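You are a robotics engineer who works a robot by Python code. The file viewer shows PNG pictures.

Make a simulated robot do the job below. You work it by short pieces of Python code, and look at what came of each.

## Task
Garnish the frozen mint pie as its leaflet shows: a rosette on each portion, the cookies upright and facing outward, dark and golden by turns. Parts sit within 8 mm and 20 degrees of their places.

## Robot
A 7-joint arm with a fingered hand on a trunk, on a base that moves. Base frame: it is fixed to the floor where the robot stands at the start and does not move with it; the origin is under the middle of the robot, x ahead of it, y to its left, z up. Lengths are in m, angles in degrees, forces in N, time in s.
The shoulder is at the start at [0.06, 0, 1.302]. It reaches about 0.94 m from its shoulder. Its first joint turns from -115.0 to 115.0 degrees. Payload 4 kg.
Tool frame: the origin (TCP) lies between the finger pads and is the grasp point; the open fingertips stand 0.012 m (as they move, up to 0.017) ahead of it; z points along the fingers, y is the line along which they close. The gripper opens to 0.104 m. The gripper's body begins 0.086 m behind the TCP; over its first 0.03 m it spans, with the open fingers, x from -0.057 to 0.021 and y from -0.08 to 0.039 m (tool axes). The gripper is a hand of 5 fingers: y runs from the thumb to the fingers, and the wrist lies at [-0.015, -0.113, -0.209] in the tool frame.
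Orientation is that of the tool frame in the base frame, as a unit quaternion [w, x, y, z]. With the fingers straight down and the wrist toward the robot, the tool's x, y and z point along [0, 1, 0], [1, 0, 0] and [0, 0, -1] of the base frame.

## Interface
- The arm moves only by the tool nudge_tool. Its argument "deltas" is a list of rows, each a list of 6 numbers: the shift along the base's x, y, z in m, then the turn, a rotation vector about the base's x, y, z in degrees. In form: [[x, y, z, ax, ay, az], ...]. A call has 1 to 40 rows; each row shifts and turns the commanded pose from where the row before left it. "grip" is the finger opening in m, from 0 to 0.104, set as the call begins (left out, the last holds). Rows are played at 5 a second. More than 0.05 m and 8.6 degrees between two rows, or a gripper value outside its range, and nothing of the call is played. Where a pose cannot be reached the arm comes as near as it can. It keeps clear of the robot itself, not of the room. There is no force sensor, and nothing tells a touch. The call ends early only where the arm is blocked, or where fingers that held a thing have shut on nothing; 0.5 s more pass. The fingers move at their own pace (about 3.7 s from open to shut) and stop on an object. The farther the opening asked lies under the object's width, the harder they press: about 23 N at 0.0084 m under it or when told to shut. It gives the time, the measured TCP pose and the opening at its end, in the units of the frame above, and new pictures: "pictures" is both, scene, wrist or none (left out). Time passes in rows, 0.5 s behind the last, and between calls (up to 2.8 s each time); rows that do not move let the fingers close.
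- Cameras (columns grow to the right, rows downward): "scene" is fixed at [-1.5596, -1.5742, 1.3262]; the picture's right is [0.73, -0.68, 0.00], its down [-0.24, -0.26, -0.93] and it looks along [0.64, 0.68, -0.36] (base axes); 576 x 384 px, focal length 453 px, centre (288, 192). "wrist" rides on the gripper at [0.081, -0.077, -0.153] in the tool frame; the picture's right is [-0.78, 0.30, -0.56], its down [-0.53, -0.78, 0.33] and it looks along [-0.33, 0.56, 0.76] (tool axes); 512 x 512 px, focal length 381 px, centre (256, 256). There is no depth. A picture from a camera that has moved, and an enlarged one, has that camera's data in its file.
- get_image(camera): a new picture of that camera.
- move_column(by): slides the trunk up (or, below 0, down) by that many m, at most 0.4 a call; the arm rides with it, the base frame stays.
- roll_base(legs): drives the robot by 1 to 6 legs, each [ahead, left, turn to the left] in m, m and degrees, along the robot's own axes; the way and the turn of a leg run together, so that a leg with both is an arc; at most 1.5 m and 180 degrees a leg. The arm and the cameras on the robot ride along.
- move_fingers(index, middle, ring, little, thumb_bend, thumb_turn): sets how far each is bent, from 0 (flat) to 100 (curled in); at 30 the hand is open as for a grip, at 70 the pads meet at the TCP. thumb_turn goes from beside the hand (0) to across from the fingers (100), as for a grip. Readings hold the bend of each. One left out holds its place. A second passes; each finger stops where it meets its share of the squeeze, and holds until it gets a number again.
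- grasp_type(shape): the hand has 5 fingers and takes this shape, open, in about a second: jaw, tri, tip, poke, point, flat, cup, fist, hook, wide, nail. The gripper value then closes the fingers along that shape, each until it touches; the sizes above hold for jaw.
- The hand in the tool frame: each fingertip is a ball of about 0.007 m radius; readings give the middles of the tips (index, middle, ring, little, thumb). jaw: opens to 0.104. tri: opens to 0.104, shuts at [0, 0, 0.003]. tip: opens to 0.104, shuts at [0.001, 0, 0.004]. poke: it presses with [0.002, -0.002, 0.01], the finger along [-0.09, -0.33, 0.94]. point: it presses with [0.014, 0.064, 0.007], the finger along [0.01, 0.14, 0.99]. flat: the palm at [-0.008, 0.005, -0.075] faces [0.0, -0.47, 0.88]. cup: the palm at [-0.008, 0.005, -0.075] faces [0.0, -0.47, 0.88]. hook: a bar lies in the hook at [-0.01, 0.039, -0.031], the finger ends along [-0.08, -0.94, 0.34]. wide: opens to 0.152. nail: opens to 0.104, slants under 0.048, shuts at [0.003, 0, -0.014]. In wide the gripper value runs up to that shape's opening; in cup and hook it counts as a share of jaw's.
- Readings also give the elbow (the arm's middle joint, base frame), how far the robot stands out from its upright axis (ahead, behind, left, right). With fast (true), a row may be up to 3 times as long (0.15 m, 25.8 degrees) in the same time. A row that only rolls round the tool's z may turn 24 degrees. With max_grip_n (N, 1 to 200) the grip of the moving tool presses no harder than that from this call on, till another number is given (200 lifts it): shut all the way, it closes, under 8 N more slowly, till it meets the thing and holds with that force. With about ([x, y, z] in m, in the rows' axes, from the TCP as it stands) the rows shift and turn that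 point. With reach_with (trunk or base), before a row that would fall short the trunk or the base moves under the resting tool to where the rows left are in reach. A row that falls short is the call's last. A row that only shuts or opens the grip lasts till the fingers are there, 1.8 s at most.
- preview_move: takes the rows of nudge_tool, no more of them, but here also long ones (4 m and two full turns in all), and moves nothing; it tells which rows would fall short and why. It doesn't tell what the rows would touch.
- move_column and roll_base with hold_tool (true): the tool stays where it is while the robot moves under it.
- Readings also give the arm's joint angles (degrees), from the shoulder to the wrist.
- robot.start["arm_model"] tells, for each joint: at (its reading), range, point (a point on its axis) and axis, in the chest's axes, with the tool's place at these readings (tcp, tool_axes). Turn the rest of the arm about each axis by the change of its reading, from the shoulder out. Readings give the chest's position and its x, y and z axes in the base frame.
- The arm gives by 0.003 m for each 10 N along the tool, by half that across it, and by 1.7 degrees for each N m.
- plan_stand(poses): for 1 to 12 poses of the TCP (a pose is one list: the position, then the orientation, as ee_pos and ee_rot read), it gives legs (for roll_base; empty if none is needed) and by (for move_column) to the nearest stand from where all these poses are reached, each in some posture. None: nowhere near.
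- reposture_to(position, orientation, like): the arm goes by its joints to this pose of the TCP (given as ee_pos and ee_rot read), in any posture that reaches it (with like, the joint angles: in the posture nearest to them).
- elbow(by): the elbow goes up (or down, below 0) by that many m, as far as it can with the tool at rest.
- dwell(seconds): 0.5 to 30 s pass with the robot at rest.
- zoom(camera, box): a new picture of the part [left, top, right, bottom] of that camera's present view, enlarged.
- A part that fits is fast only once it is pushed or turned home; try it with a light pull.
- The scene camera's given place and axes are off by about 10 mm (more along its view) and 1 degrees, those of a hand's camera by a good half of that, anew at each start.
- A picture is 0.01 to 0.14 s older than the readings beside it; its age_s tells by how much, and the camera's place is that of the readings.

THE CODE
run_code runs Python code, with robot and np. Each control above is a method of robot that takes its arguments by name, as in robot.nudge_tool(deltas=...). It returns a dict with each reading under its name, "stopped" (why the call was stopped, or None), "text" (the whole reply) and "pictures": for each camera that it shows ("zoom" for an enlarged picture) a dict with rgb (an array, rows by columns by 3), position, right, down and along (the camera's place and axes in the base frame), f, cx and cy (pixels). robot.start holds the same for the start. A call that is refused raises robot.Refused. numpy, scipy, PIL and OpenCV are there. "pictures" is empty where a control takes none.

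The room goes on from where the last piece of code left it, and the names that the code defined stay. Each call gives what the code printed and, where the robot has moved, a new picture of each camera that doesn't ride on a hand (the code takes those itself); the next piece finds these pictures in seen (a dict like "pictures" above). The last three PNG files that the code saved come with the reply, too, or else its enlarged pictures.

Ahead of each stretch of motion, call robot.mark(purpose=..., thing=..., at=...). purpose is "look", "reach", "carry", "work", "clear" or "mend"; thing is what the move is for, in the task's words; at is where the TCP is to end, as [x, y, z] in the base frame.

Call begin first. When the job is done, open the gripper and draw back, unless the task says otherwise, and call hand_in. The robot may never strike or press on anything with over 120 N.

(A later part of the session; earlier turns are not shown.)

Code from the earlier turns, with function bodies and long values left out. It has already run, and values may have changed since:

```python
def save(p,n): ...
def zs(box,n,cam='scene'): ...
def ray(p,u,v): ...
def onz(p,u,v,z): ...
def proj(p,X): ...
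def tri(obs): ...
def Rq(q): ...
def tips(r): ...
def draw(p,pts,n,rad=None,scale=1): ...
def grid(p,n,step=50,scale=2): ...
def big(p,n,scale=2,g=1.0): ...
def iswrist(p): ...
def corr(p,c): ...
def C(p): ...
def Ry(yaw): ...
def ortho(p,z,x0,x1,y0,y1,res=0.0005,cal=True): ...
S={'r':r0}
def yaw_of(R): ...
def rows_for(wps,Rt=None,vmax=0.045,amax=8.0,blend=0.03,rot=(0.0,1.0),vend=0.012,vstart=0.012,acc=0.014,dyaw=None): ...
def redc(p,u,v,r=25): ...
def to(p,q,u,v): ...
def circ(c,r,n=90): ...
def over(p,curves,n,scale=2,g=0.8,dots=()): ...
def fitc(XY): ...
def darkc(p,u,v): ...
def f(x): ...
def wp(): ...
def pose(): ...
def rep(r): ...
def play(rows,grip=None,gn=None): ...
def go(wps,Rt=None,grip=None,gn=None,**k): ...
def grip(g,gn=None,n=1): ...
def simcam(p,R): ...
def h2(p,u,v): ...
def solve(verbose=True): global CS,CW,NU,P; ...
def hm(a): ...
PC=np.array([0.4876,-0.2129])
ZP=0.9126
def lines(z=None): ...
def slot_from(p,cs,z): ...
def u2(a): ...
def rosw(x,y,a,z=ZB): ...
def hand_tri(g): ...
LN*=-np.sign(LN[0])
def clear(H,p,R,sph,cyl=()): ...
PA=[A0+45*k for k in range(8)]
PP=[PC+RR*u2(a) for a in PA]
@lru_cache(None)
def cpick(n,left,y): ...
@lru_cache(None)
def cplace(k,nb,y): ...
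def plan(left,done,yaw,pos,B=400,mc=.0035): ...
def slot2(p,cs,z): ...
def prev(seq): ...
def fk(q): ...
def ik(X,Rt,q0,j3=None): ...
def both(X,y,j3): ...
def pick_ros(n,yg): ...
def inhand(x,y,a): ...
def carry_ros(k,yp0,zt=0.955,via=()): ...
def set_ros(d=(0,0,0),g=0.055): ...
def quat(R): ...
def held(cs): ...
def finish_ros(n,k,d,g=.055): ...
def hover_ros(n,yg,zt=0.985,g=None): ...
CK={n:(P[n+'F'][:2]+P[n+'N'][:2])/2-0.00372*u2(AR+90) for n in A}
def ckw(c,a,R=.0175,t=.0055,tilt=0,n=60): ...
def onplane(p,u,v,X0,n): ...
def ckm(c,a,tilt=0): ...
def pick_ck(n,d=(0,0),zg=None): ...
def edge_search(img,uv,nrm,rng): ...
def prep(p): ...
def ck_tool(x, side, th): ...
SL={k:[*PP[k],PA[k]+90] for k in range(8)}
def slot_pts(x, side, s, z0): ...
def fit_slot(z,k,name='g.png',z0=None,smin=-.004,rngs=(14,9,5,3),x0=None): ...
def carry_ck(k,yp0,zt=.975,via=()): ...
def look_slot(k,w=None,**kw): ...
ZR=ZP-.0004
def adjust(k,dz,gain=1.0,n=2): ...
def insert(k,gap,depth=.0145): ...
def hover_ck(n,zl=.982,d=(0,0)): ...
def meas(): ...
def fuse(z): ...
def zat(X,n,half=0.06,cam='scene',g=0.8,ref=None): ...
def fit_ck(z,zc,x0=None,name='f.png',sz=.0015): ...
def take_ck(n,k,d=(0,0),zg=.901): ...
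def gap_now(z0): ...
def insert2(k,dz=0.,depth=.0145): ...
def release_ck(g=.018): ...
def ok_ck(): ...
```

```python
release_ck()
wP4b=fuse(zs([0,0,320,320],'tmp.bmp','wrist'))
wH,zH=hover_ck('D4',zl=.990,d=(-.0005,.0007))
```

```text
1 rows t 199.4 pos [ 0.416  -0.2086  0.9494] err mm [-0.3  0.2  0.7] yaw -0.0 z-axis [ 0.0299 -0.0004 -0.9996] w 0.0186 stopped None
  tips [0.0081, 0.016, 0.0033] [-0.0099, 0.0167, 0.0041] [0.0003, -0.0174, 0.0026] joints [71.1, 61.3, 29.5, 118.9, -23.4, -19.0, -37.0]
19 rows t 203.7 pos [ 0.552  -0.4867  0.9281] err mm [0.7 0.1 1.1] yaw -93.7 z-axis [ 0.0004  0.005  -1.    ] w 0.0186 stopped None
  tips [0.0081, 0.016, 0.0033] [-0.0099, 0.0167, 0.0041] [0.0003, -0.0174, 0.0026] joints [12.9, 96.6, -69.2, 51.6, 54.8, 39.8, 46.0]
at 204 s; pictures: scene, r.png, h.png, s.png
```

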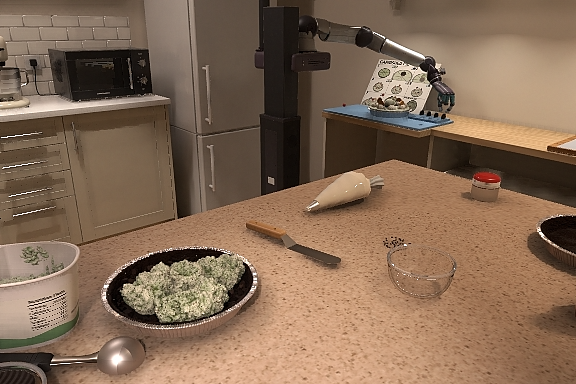

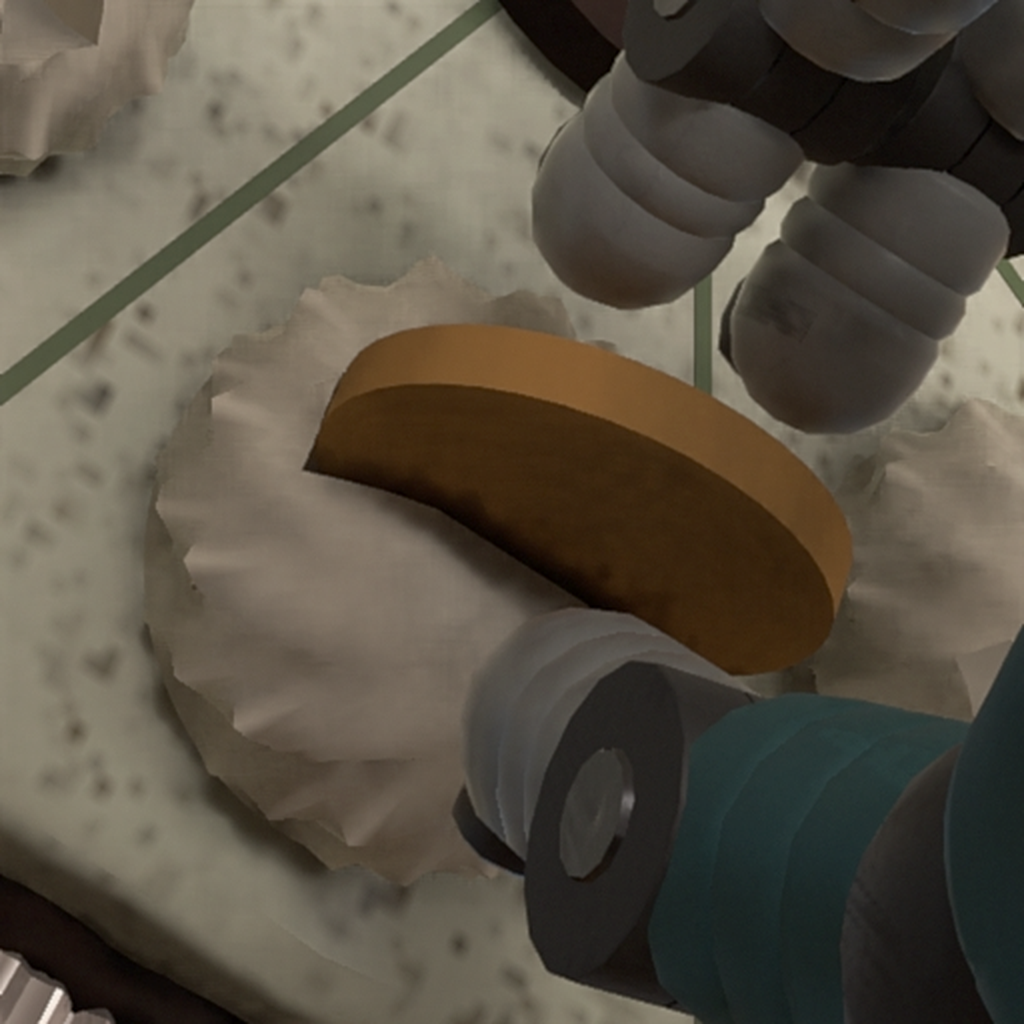

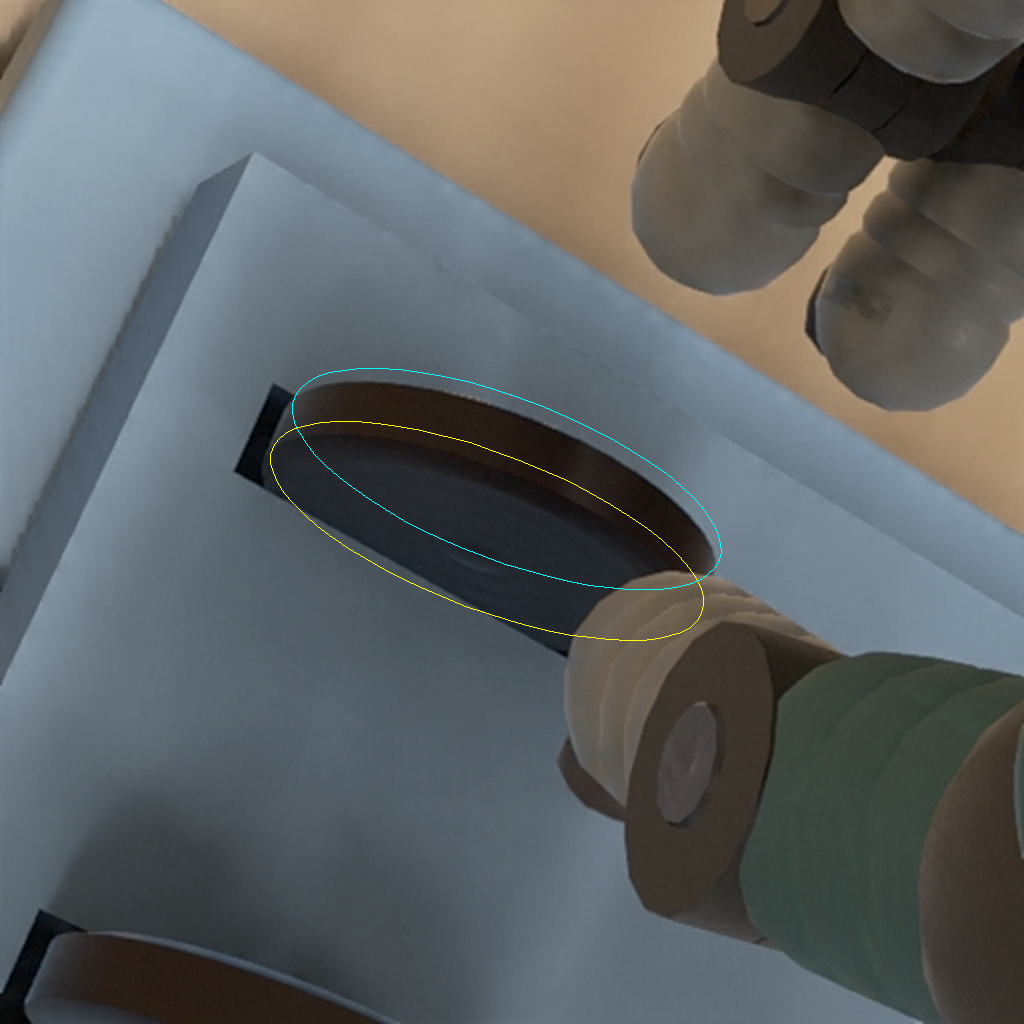

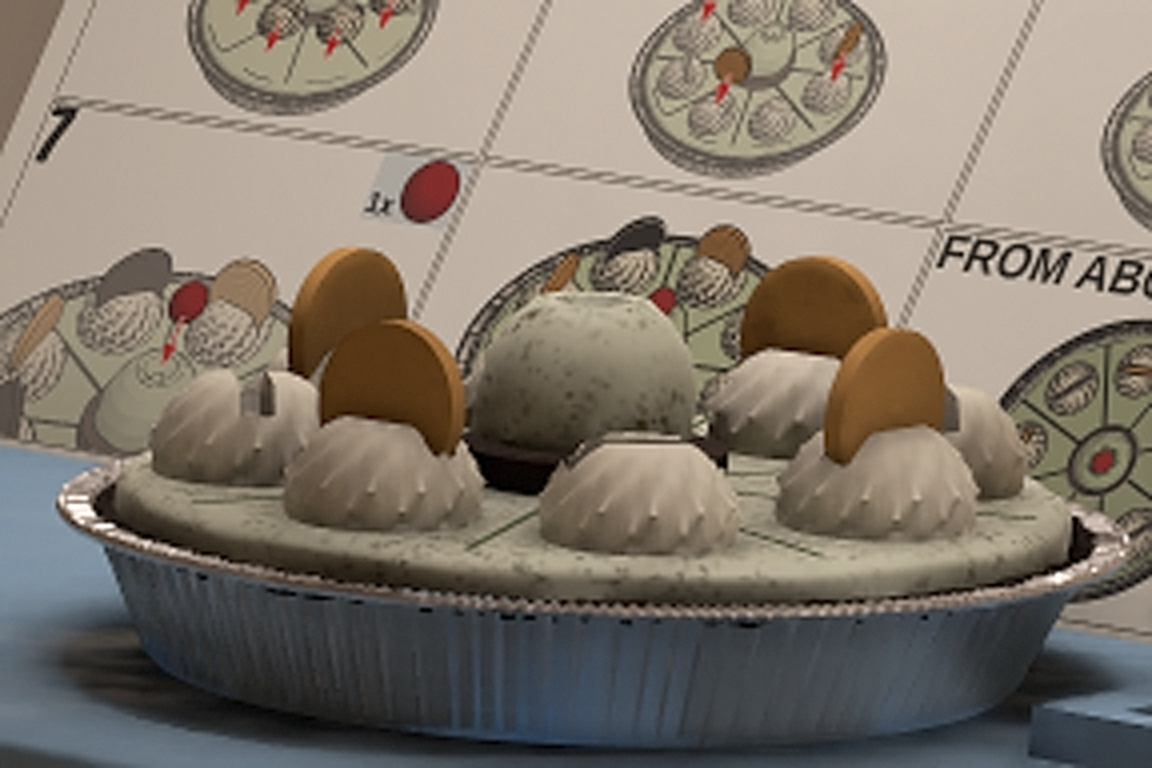

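```python
take_ck('D4',5,(-.0005,.0009),.9007)
assert ok_ck()
carry_ck(5,-138,zt=.998)
```

```text
3 rows t 204.8 pos [ 0.5518 -0.4866  0.901 ] err mm [ 0.5 -0.1  0.3] yaw -93.7 z-axis [ 0.001   0.0054 -1.    ] w 0.0186 stopped None
  tips [0.0081, 0.016, 0.0033] [-0.0099, 0.0167, 0.0041] [0.0003, -0.0174, 0.0026] joints [14.0, 99.5, -69.0, 48.6, 54.3, 38.9, 48.7]
1 rows t 206.5 pos [ 0.5518 -0.4865  0.9008] err mm [0.5 0.  0.1] yaw -93.7 z-axis [ 0.0011  0.0055 -1.    ] w 0.0018 stopped None
  tips [0.0084, 0.0087, 0.0045] [-0.0082, 0.0079, 0.0037] [0.0, -0.0087, 0.002] joints [14.0, 99.5, -69.0, 48.6, 54.3, 38.9, 48.6]
3 rows t 207.7 pos [ 0.5512 -0.4856  0.9288] err mm [-0.2  0.9  0.1] yaw -93.7 z-axis [ 0.0007  0.0049 -1.    ] w 0.0019 stopped None
  tips [0.0084, 0.0087, 0.0045] [-0.0082, 0.0079, 0.0037] [0.0, -0.0087, 0.002] joints [12.7, 96.1, -68.3, 52.1, 53.9, 39.4, 46.1]
cookie in hand mm [-0.51 -0.12 12.73] yaw 0.2 tilt 2.2 R 18.00 t 4.42 med res 0.11
yaw -138.55 [ 0.433  -0.2618  0.9691]
13 rows t 210.9 pos [ 0.433  -0.2612  0.9698] err mm [0.1 0.6 0.7] yaw -138.3 z-axis [-0.031  -0.0229 -0.9993] w 0.0035 stopped None
  tips [0.0084, 0.0087, 0.0045] [-0.009, 0.0078, 0.0037] [0.0002, -0.0091, 0.0022] joints [-23.4, 94.0, -73.5, 89.1, 52.9, 65.6, 86.3]
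cookie in hand mm [-0.44 -0.41 12.21] yaw 1.5 tilt 2.7 R 18.00 t 4.41 med res 0.05
slot [ 0.4325 -0.2603] angle -48.5 (tool x -48.3) half 3.74 med res 0.25 from place mm [0.2 1.4]
shift needed mm: along -0.47 across(tool y) -0.14  turn 1.4  gap 5.7
at 211 s; pictures: scene, h.png, g.png, s.png
```

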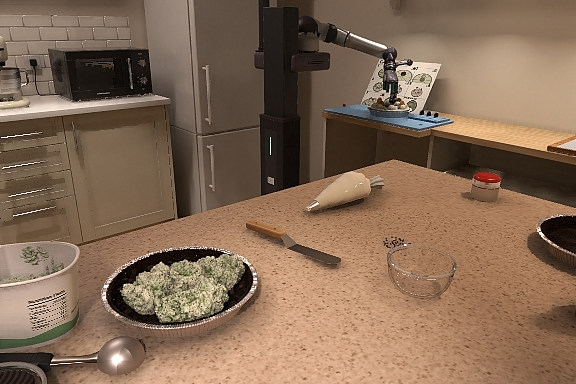

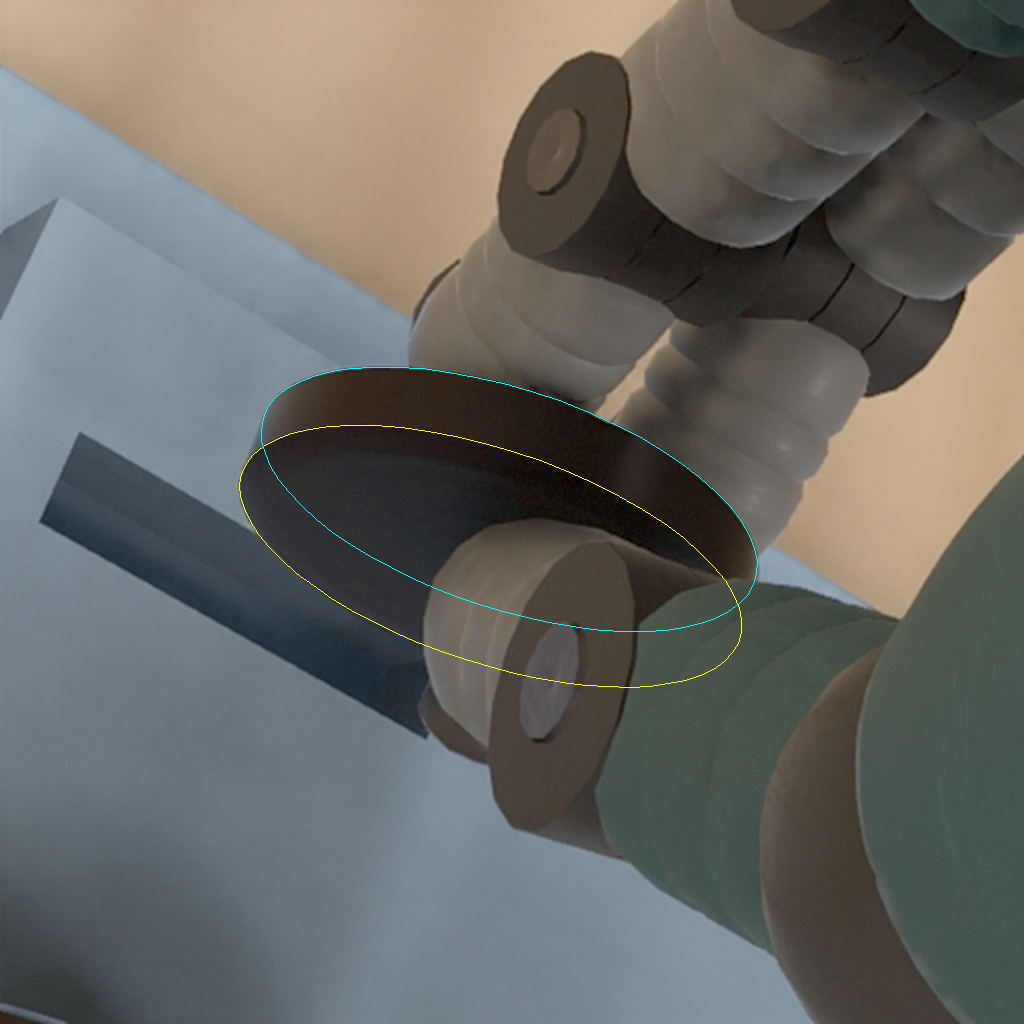

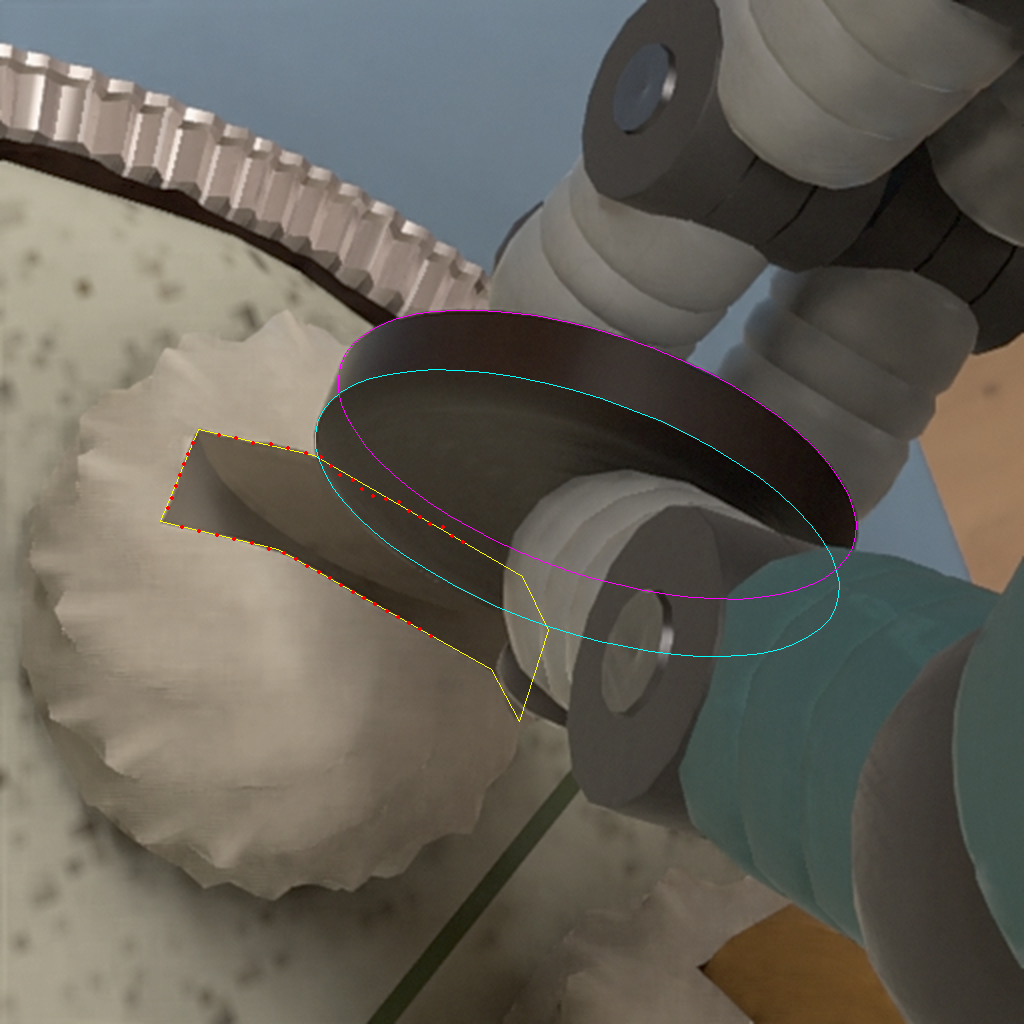

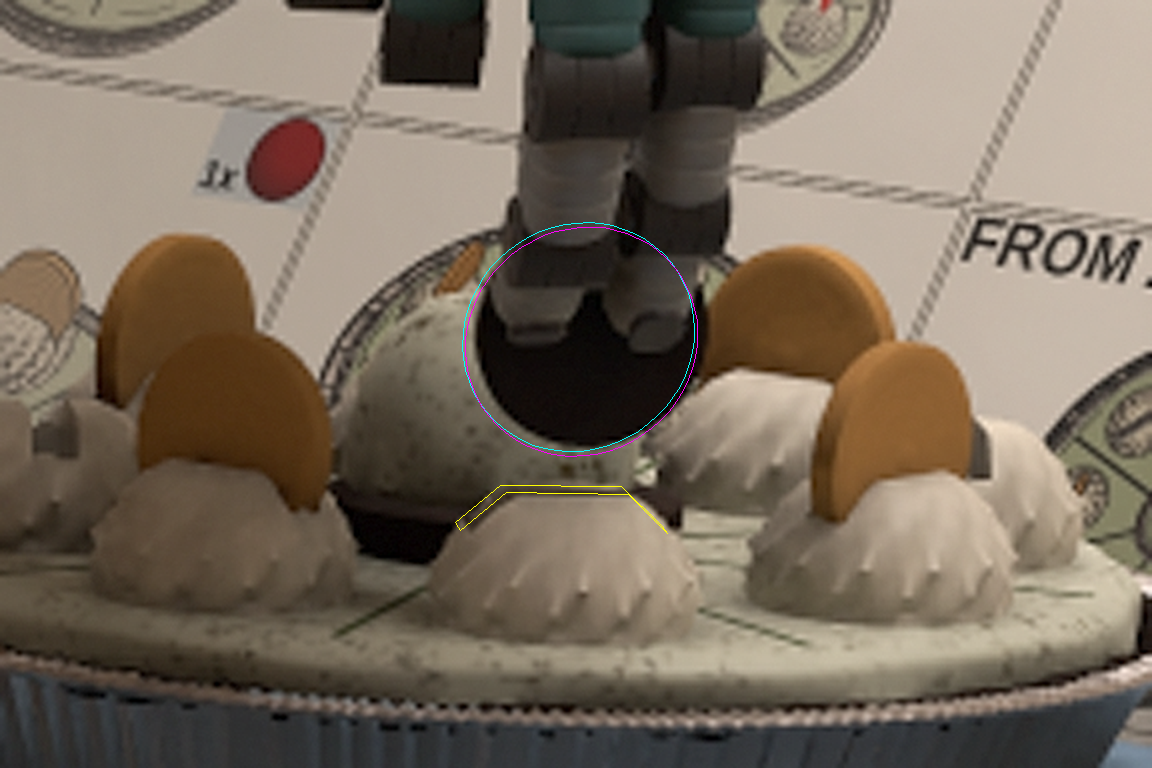

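```python
insert2(5,.0014,depth=.0145)
```

```text
slot [ 0.4317 -0.2603] angle -48.4 (tool x -48.3) half 3.76 med res 0.27 from place mm [-0.6  1.4]
shift needed mm: along -0.99 across(tool y) 0.48  turn 1.5  gap 7.1
3 rows t 212.1 pos [ 0.4323 -0.2606  0.9595] err mm [0.4 0.8 0.5] yaw -136.8 z-axis [-0.0321 -0.0252 -0.9992] w 0.0035 stopped None
  tips [0.0084, 0.0087, 0.0045] [-0.009, 0.0078, 0.0037] [0.0002, -0.0091, 0.0022] joints [-23.7, 94.7, -72.4, 89.3, 53.4, 63.8, 85.6]
cookie in hand mm [-0.12 -0.95 11.42] yaw 2.0 tilt 3.1 R 18.00 t 4.42 med res 0.03
3 rows t 213.1 pos [ 0.4329 -0.2606  0.9494] err mm [0.9 0.8 1.9] yaw -136.7 z-axis [-0.0331 -0.0266 -0.9991] w 0.0003 stopped None
  tips [0.0084, 0.0087, 0.0045] [-0.009, 0.0078, 0.0037] [0.0003, -0.009, 0.0037] joints [-23.4, 95.6, -71.6, 88.7, 53.8, 63.1, 86.4]
at 213 s; pictures: scene, g.png, s.png
```

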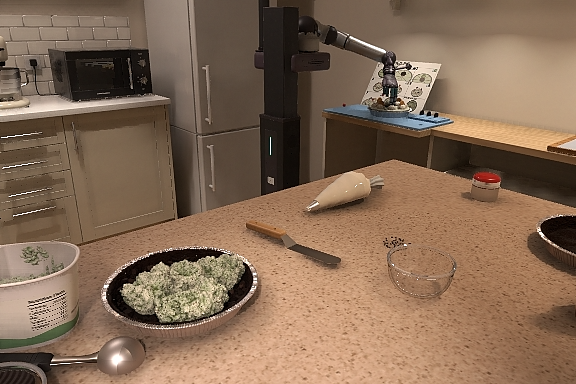

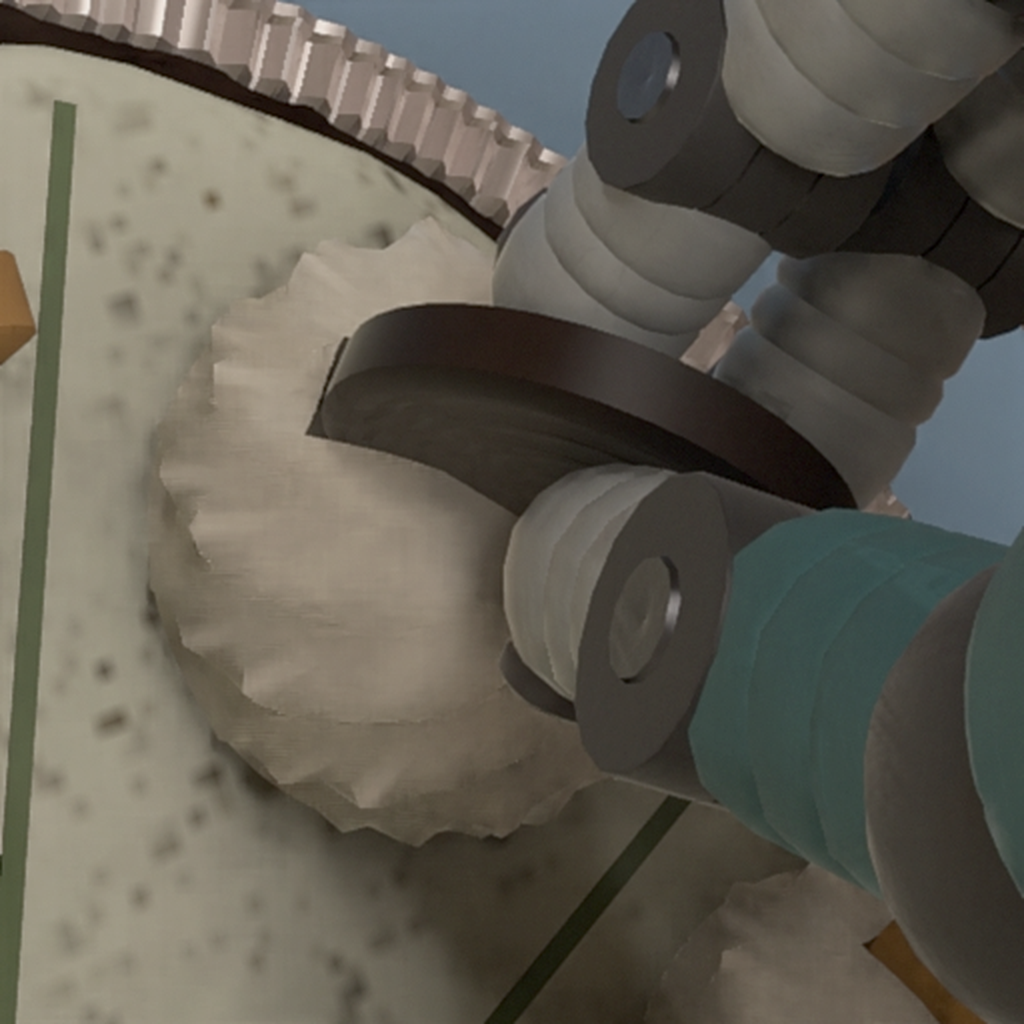

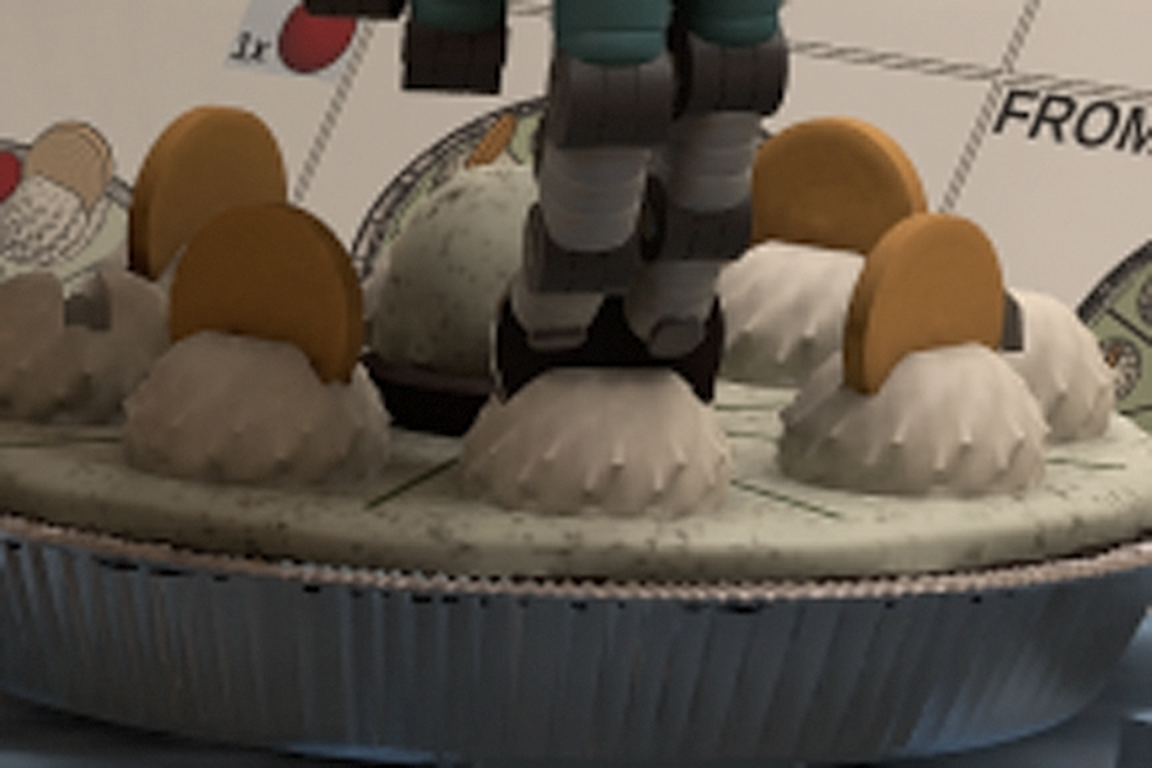

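```python
release_ck()
wH,zH=hover_ck('D3',zl=.988,d=(-.0005,.0007))
prev([([*CK['D3'],.9],-93.75),([*CK['D3'],1.0],-93.75),([*PP[1],1.0],-139),([*PP[1],.948],-139)])
Hc=hand_tri(.017); print(clear(Hc,[*PP[1],.948],Ry(-139),[[*PC,ZP+.016,.026]]))
for j3 in (-60,-75,-90):
    q,e=ik(np.array([*PP[1],.948]),Ry(-139),[-25,95,j3,70,52,70,90],j3); J=fk(q)[2]
    print(q,e,[(np.round(J[i][0],3).tolist(),round(float((J[i][0]-P['BL'])@LN),3)) for i in (3,5,6)])
```

```text
1 rows t 214.6 pos [ 0.4327 -0.2605  0.9492] err mm [0.8 0.9 1.8] yaw -136.7 z-axis [-0.0331 -0.0263 -0.9991] w 0.0166 stopped None
  tips [0.0083, 0.0156, 0.0036] [-0.0091, 0.0165, 0.0039] [0.0003, -0.0163, 0.0027] joints [-23.4, 95.6, -71.6, 88.7, 53.8, 63.1, 86.4]
12 rows t 217.5 pos [ 0.5549 -0.4446  0.9272] err mm [0.6 0.2 0.2] yaw -93.8 z-axis [-0.0003  0.0008 -1.    ] w 0.0166 stopped None
  tips [0.0083, 0.0156, 0.0036] [-0.0091, 0.0165, 0.0039] [0.0003, -0.0163, 0.0027] joints [5.8, 95.5, -68.1, 59.2, 55.5, 38.4, 46.4]
every row is in reach
fingertips at the last pose, as now bent (base frame): [[0.537, -0.181, 0.944], [0.525, -0.167, 0.944], [0.532, -0.14, 1.003], [0.526, -0.131, 1.01], [0.556, -0.152, 0.945]]
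0.01547595149042601
[-21.8971  88.1312 -60.      67.4198  36.9495  73.2351 112.2444] 3.941291737419306e-11 [([0.385, 0.129, 1.314], 0.449), ([0.619, -0.078, 1.157], 0.156), ([0.587, -0.106, 1.101], 0.154)]
[-25.7542  97.4478 -75.      67.4153  53.8012  80.4192 104.9805] 7.771561172376096e-13 [([0.373, 0.15, 1.257], 0.432), ([0.619, -0.078, 1.157], 0.156), ([0.587, -0.106, 1.101], 0.154)]
[-27.1087 107.5104 -90.      67.4115  69.5295  89.3558 100.1528] 1.3322676295501878e-11 [([0.357, 0.151, 1.197], 0.416), ([0.619, -0.078, 1.157], 0.156), ([0.587, -0.106, 1.101], 0.154)]
at 217 s; pictures: scene, r.png, h.png, s.png
```

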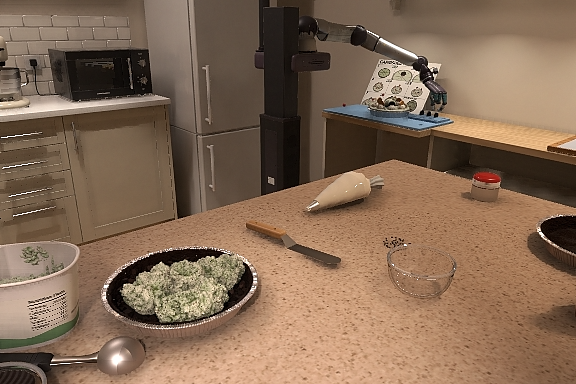

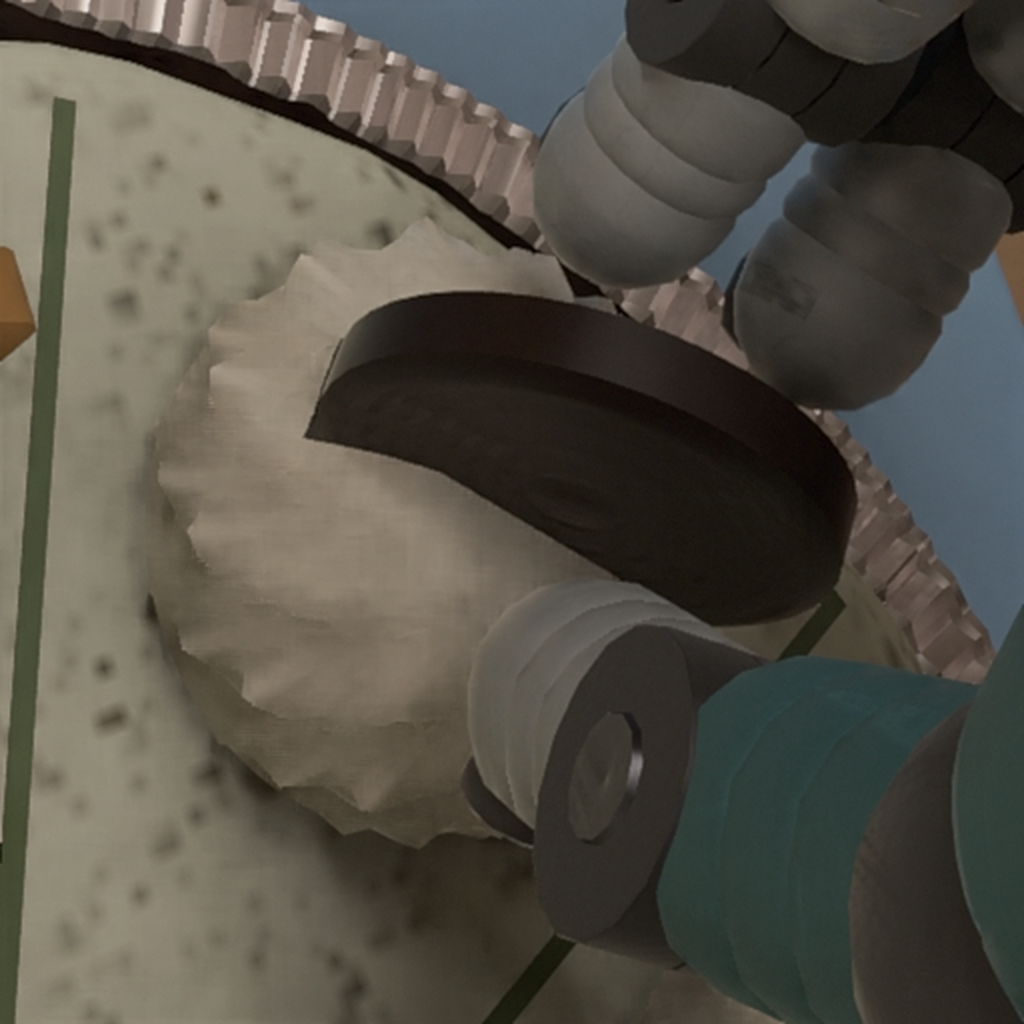

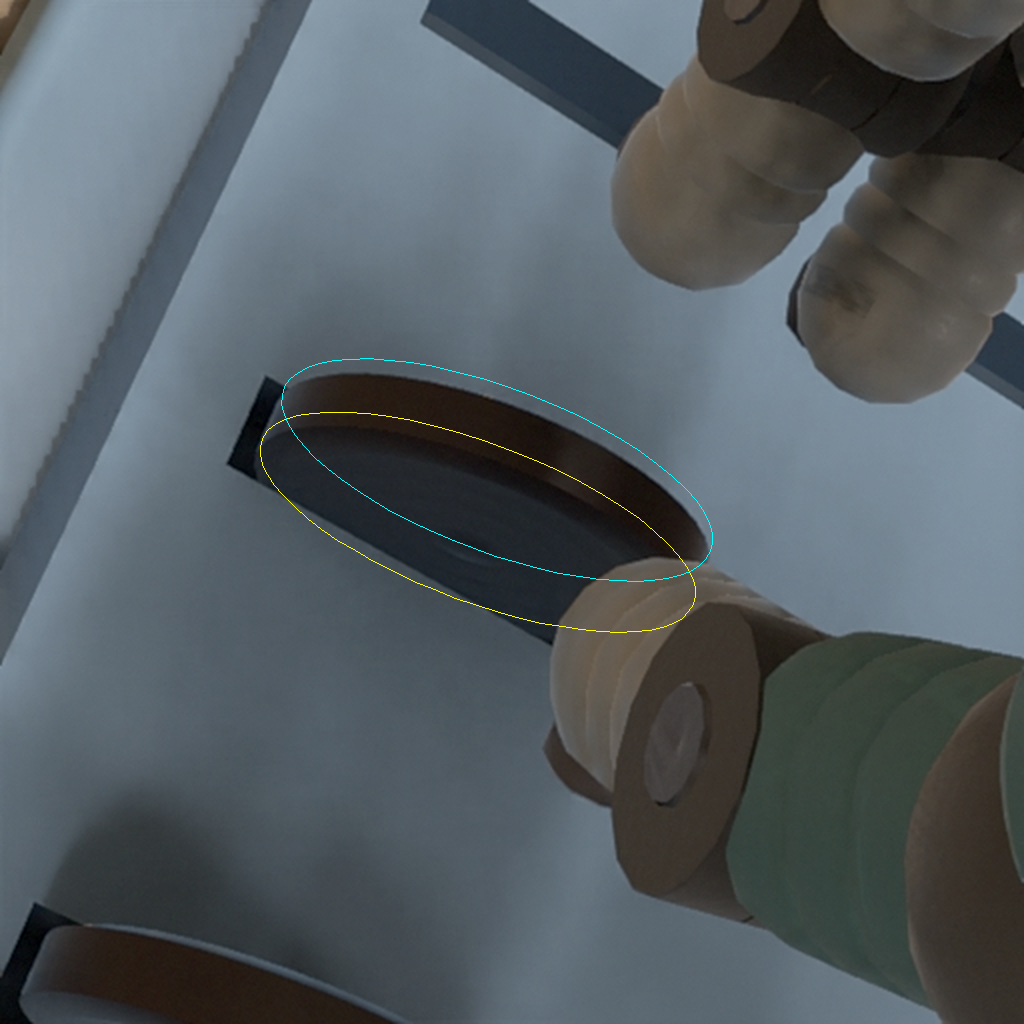

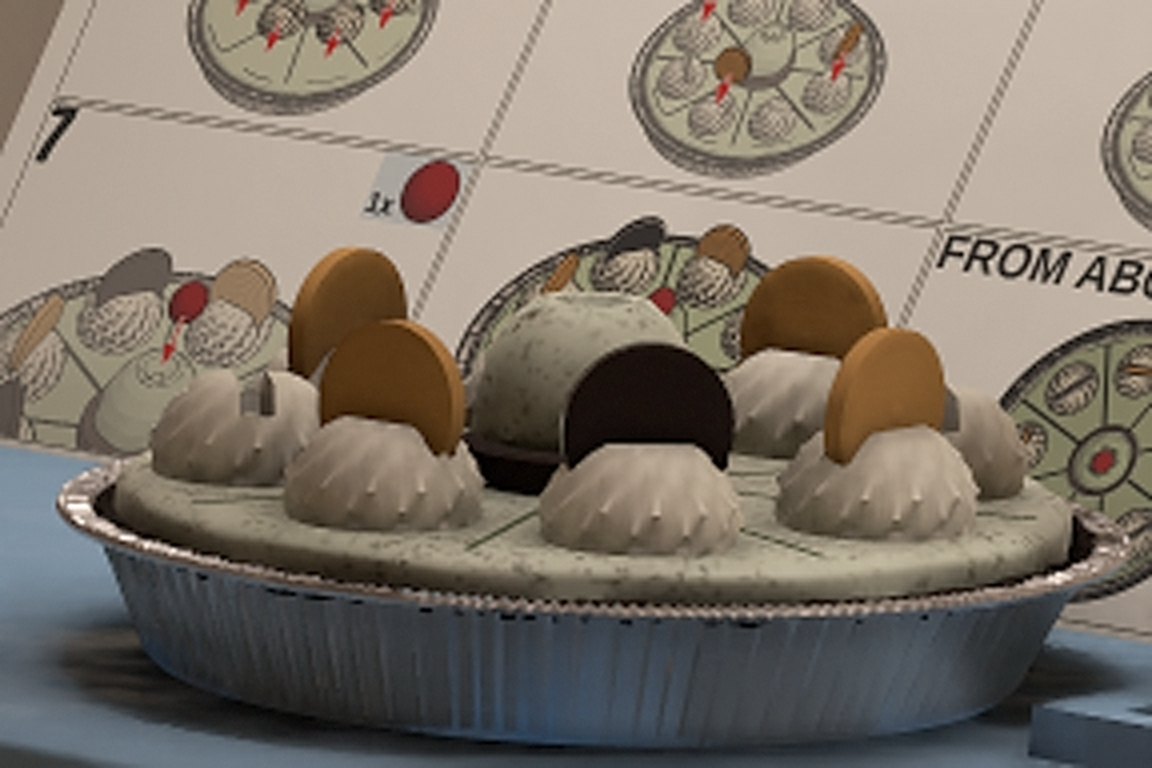

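```python
import inspect
print(pose(), meas())
take_ck('D3',1,(-.0005,.0009),.9007); assert ok_ck(); carry_ck(1,-138,zt=1.003)
```

```text
(array([ 0.5542, -0.4448,  0.927 ]), array([[ 0.9979, -0.0654, -0.    ],
       [-0.0654, -0.9979, -0.    ],
       [-0.    ,  0.    , -1.    ]])) (array([ 0.5549, -0.4446,  0.9272]), array([[ 0.9979, -0.0655, -0.0003],
       [-0.0655, -0.9979,  0.0008],
       [-0.0004, -0.0008, -1.    ]]))
3 rows t 218.6 pos [ 0.554  -0.4448  0.9007] err mm [-0.2 -0.2 -0. ] yaw -93.8 z-axis [ 0.0008  0.001  -1.    ] w 0.0166 stopped None
  tips [0.0083, 0.0156, 0.0036] [-0.0091, 0.0165, 0.0039] [0.0003, -0.0163, 0.0027] joints [6.7, 98.2, -67.6, 56.9, 55.4, 37.2, 48.6]
1 rows t 220.2 pos [ 0.5543 -0.4447  0.9008] err mm [ 0.1 -0.1  0.1] yaw -93.8 z-axis [ 0.0008  0.0007 -1.    ] w 0.0003 stopped None
  tips [0.0091, 0.0081, 0.0048] [-0.009, 0.0092, 0.0036] [0.0003, -0.0082, 0.0028] joints [6.7, 98.2, -67.6, 56.9, 55.3, 37.2, 48.7]
3 rows t 221.4 pos [ 0.5539 -0.4445  0.9294] err mm [-0.3  0.   0.7] yaw -93.7 z-axis [ 0.0017  0.0009 -1.    ] w 0.0004 stopped None
  tips [0.0093, 0.0075, 0.0043] [-0.0079, 0.0081, 0.004] [0.0003, -0.0082, 0.0028] joints [5.6, 96.1, -69.0, 59.2, 57.0, 38.7, 45.9]
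cookie in hand mm [-0.14 -0.24 12.18] yaw -2.2 tilt 2.9 R 18.00 t 4.45 med res 0.21
yaw -139.85088176510453 [ 0.5412 -0.1641  0.9686]
14 rows t 225.2 pos [ 0.541  -0.163   0.9701] err mm [-0.2  1.1  1.6] yaw -141.8 z-axis [-0.0379 -0.0315 -0.9988] w 0.0007 stopped None
  tips [0.0079, 0.0082, 0.0041] [-0.0079, 0.0081, 0.004] [0.0003, -0.0082, 0.0028] joints [-25.5, 96.3, -76.8, 66.5, 51.4, 85.0, 107.1]
cookie in hand mm [ 0.05 -0.48 11.56] yaw -2.0 tilt 2.4 R 18.00 t 4.43 med res 0.15
slot [ 0.5425 -0.1625] angle -50.2 (tool x -51.8) half 3.70 med res 0.25 from place mm [-0.3  1.6]
shift needed mm: along 0.46 across(tool y) -1.72  turn -0.3  gap 6.7
at 225 s; pictures: scene, h.png, g.png, s.png
```

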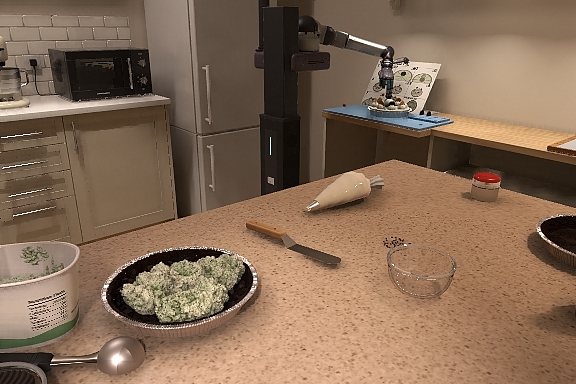

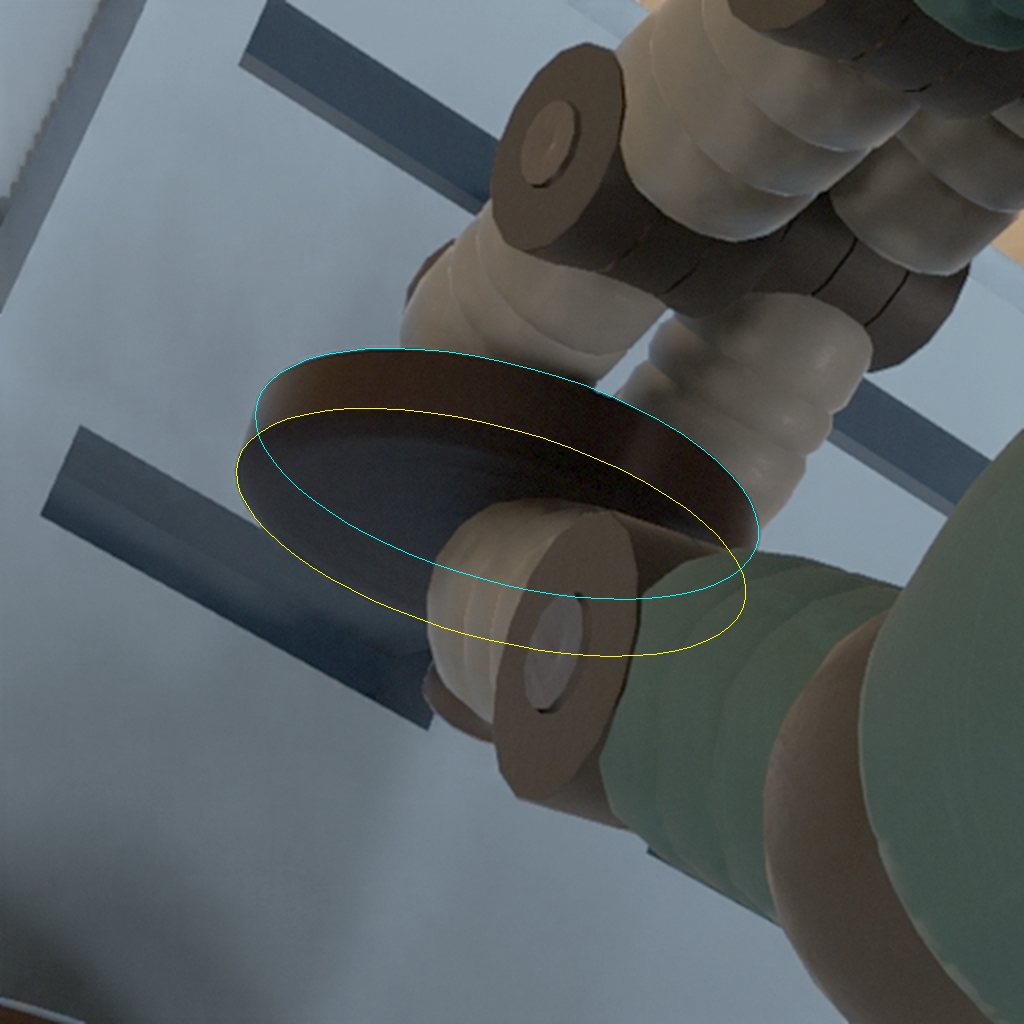

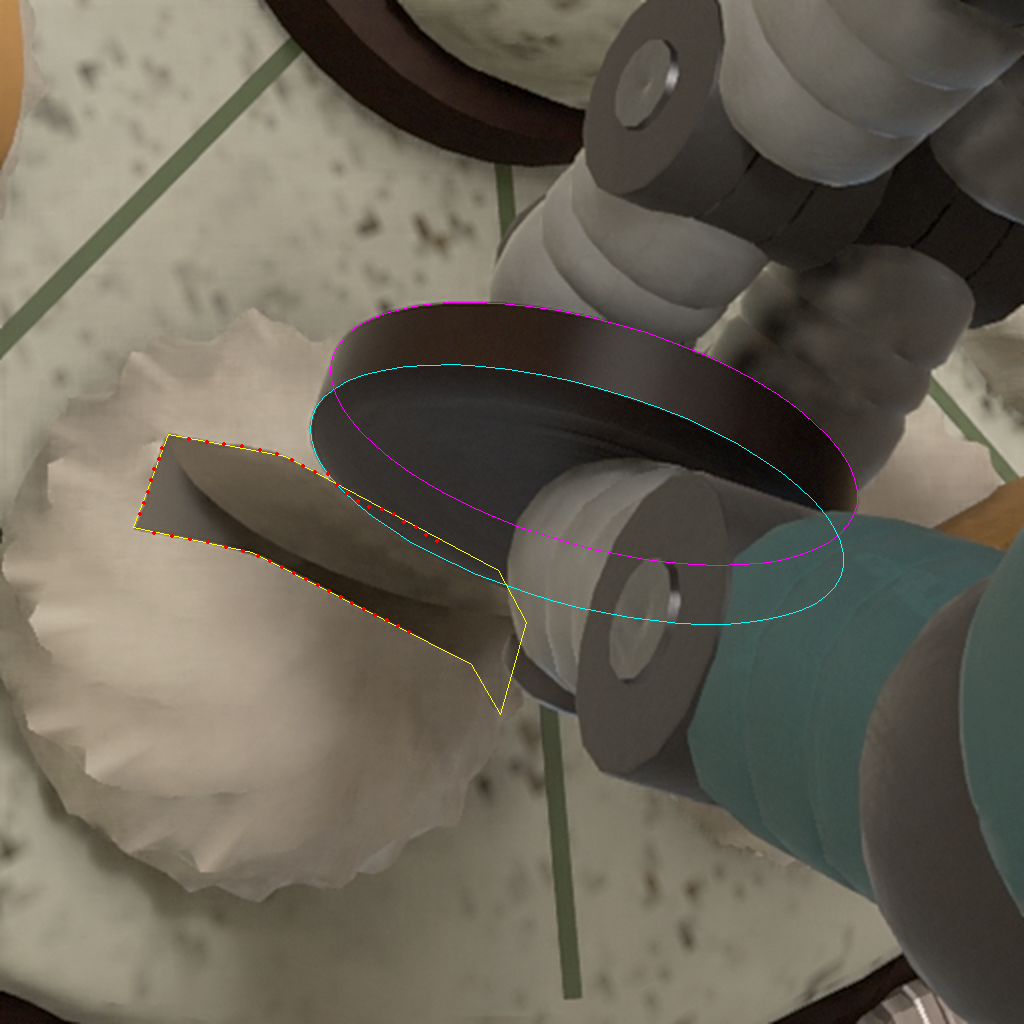

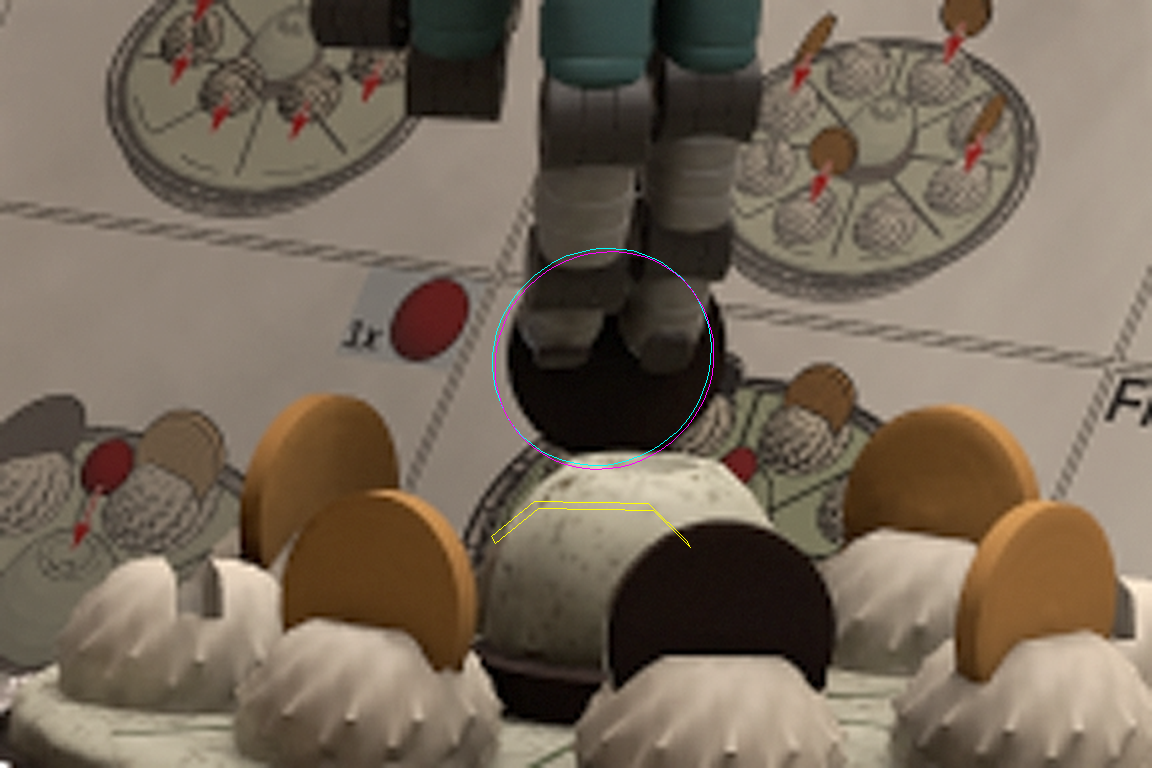

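```python
for dz in (0.001,0.0017,0.0022):
    fit_slot(S['zI'],1,z0=ZR-dz,name='tmp.bmp')
```

```text
slot [ 0.5419 -0.1625] angle -50.2 (tool x -51.8) half 3.72 med res 0.28 from place mm [-0.9  1.6]
shift needed mm: along 0.08 across(tool y) -1.30  turn -0.3  gap 7.7
slot [ 0.5416 -0.1625] angle -50.2 (tool x -51.8) half 3.73 med res 0.3 from place mm [-1.3  1.7]
shift needed mm: along -0.18 across(tool y) -1.01  turn -0.3  gap 8.4
slot [ 0.5413 -0.1625] angle -50.1 (tool x -51.8) half 3.74 med res 0.27 from place mm [-1.6  1.7]
shift needed mm: along -0.36 across(tool y) -0.79  turn -0.2  gap 8.9
at 225 s; pictures: none, as the robot has not moved
```

```python
print(insert2(1,0.0016,depth=.0145))
```

```text
slot [ 0.5416 -0.1625] angle -50.1 (tool x -51.8) half 3.73 med res 0.26 from place mm [-1.2  1.6]
shift needed mm: along -0.13 across(tool y) -1.05  turn -0.3  gap 8.3
3 rows t 226.3 pos [ 0.5414 -0.164   0.9587] err mm [-0.5 -0.7  1.4] yaw -142.3 z-axis [-0.0386 -0.0336 -0.9987] w 0.0007 stopped None
  tips [0.0079, 0.0082, 0.0041] [-0.0079, 0.0081, 0.004] [0.0003, -0.0082, 0.0028] joints [-24.9, 97.2, -76.1, 65.1, 51.7, 84.8, 108.5]
cookie in hand mm [ 0.23 -0.73 11.18] yaw -1.8 tilt 2.6 R 18.00 t 4.43 med res 0.23
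3 rows t 227.5 pos [ 0.5414 -0.1633  0.947 ] err mm [-0.5  0.1  1.2] yaw -142.3 z-axis [-0.0387 -0.0336 -0.9987] w 0.0007 stopped None
  tips [0.0079, 0.0082, 0.0041] [-0.0079, 0.0081, 0.004] [0.0003, -0.0082, 0.0028] joints [-24.6, 98.1, -75.4, 64.3, 52.0, 84.2, 109.4]
True
at 228 s; pictures: scene, g.png, s.png
```

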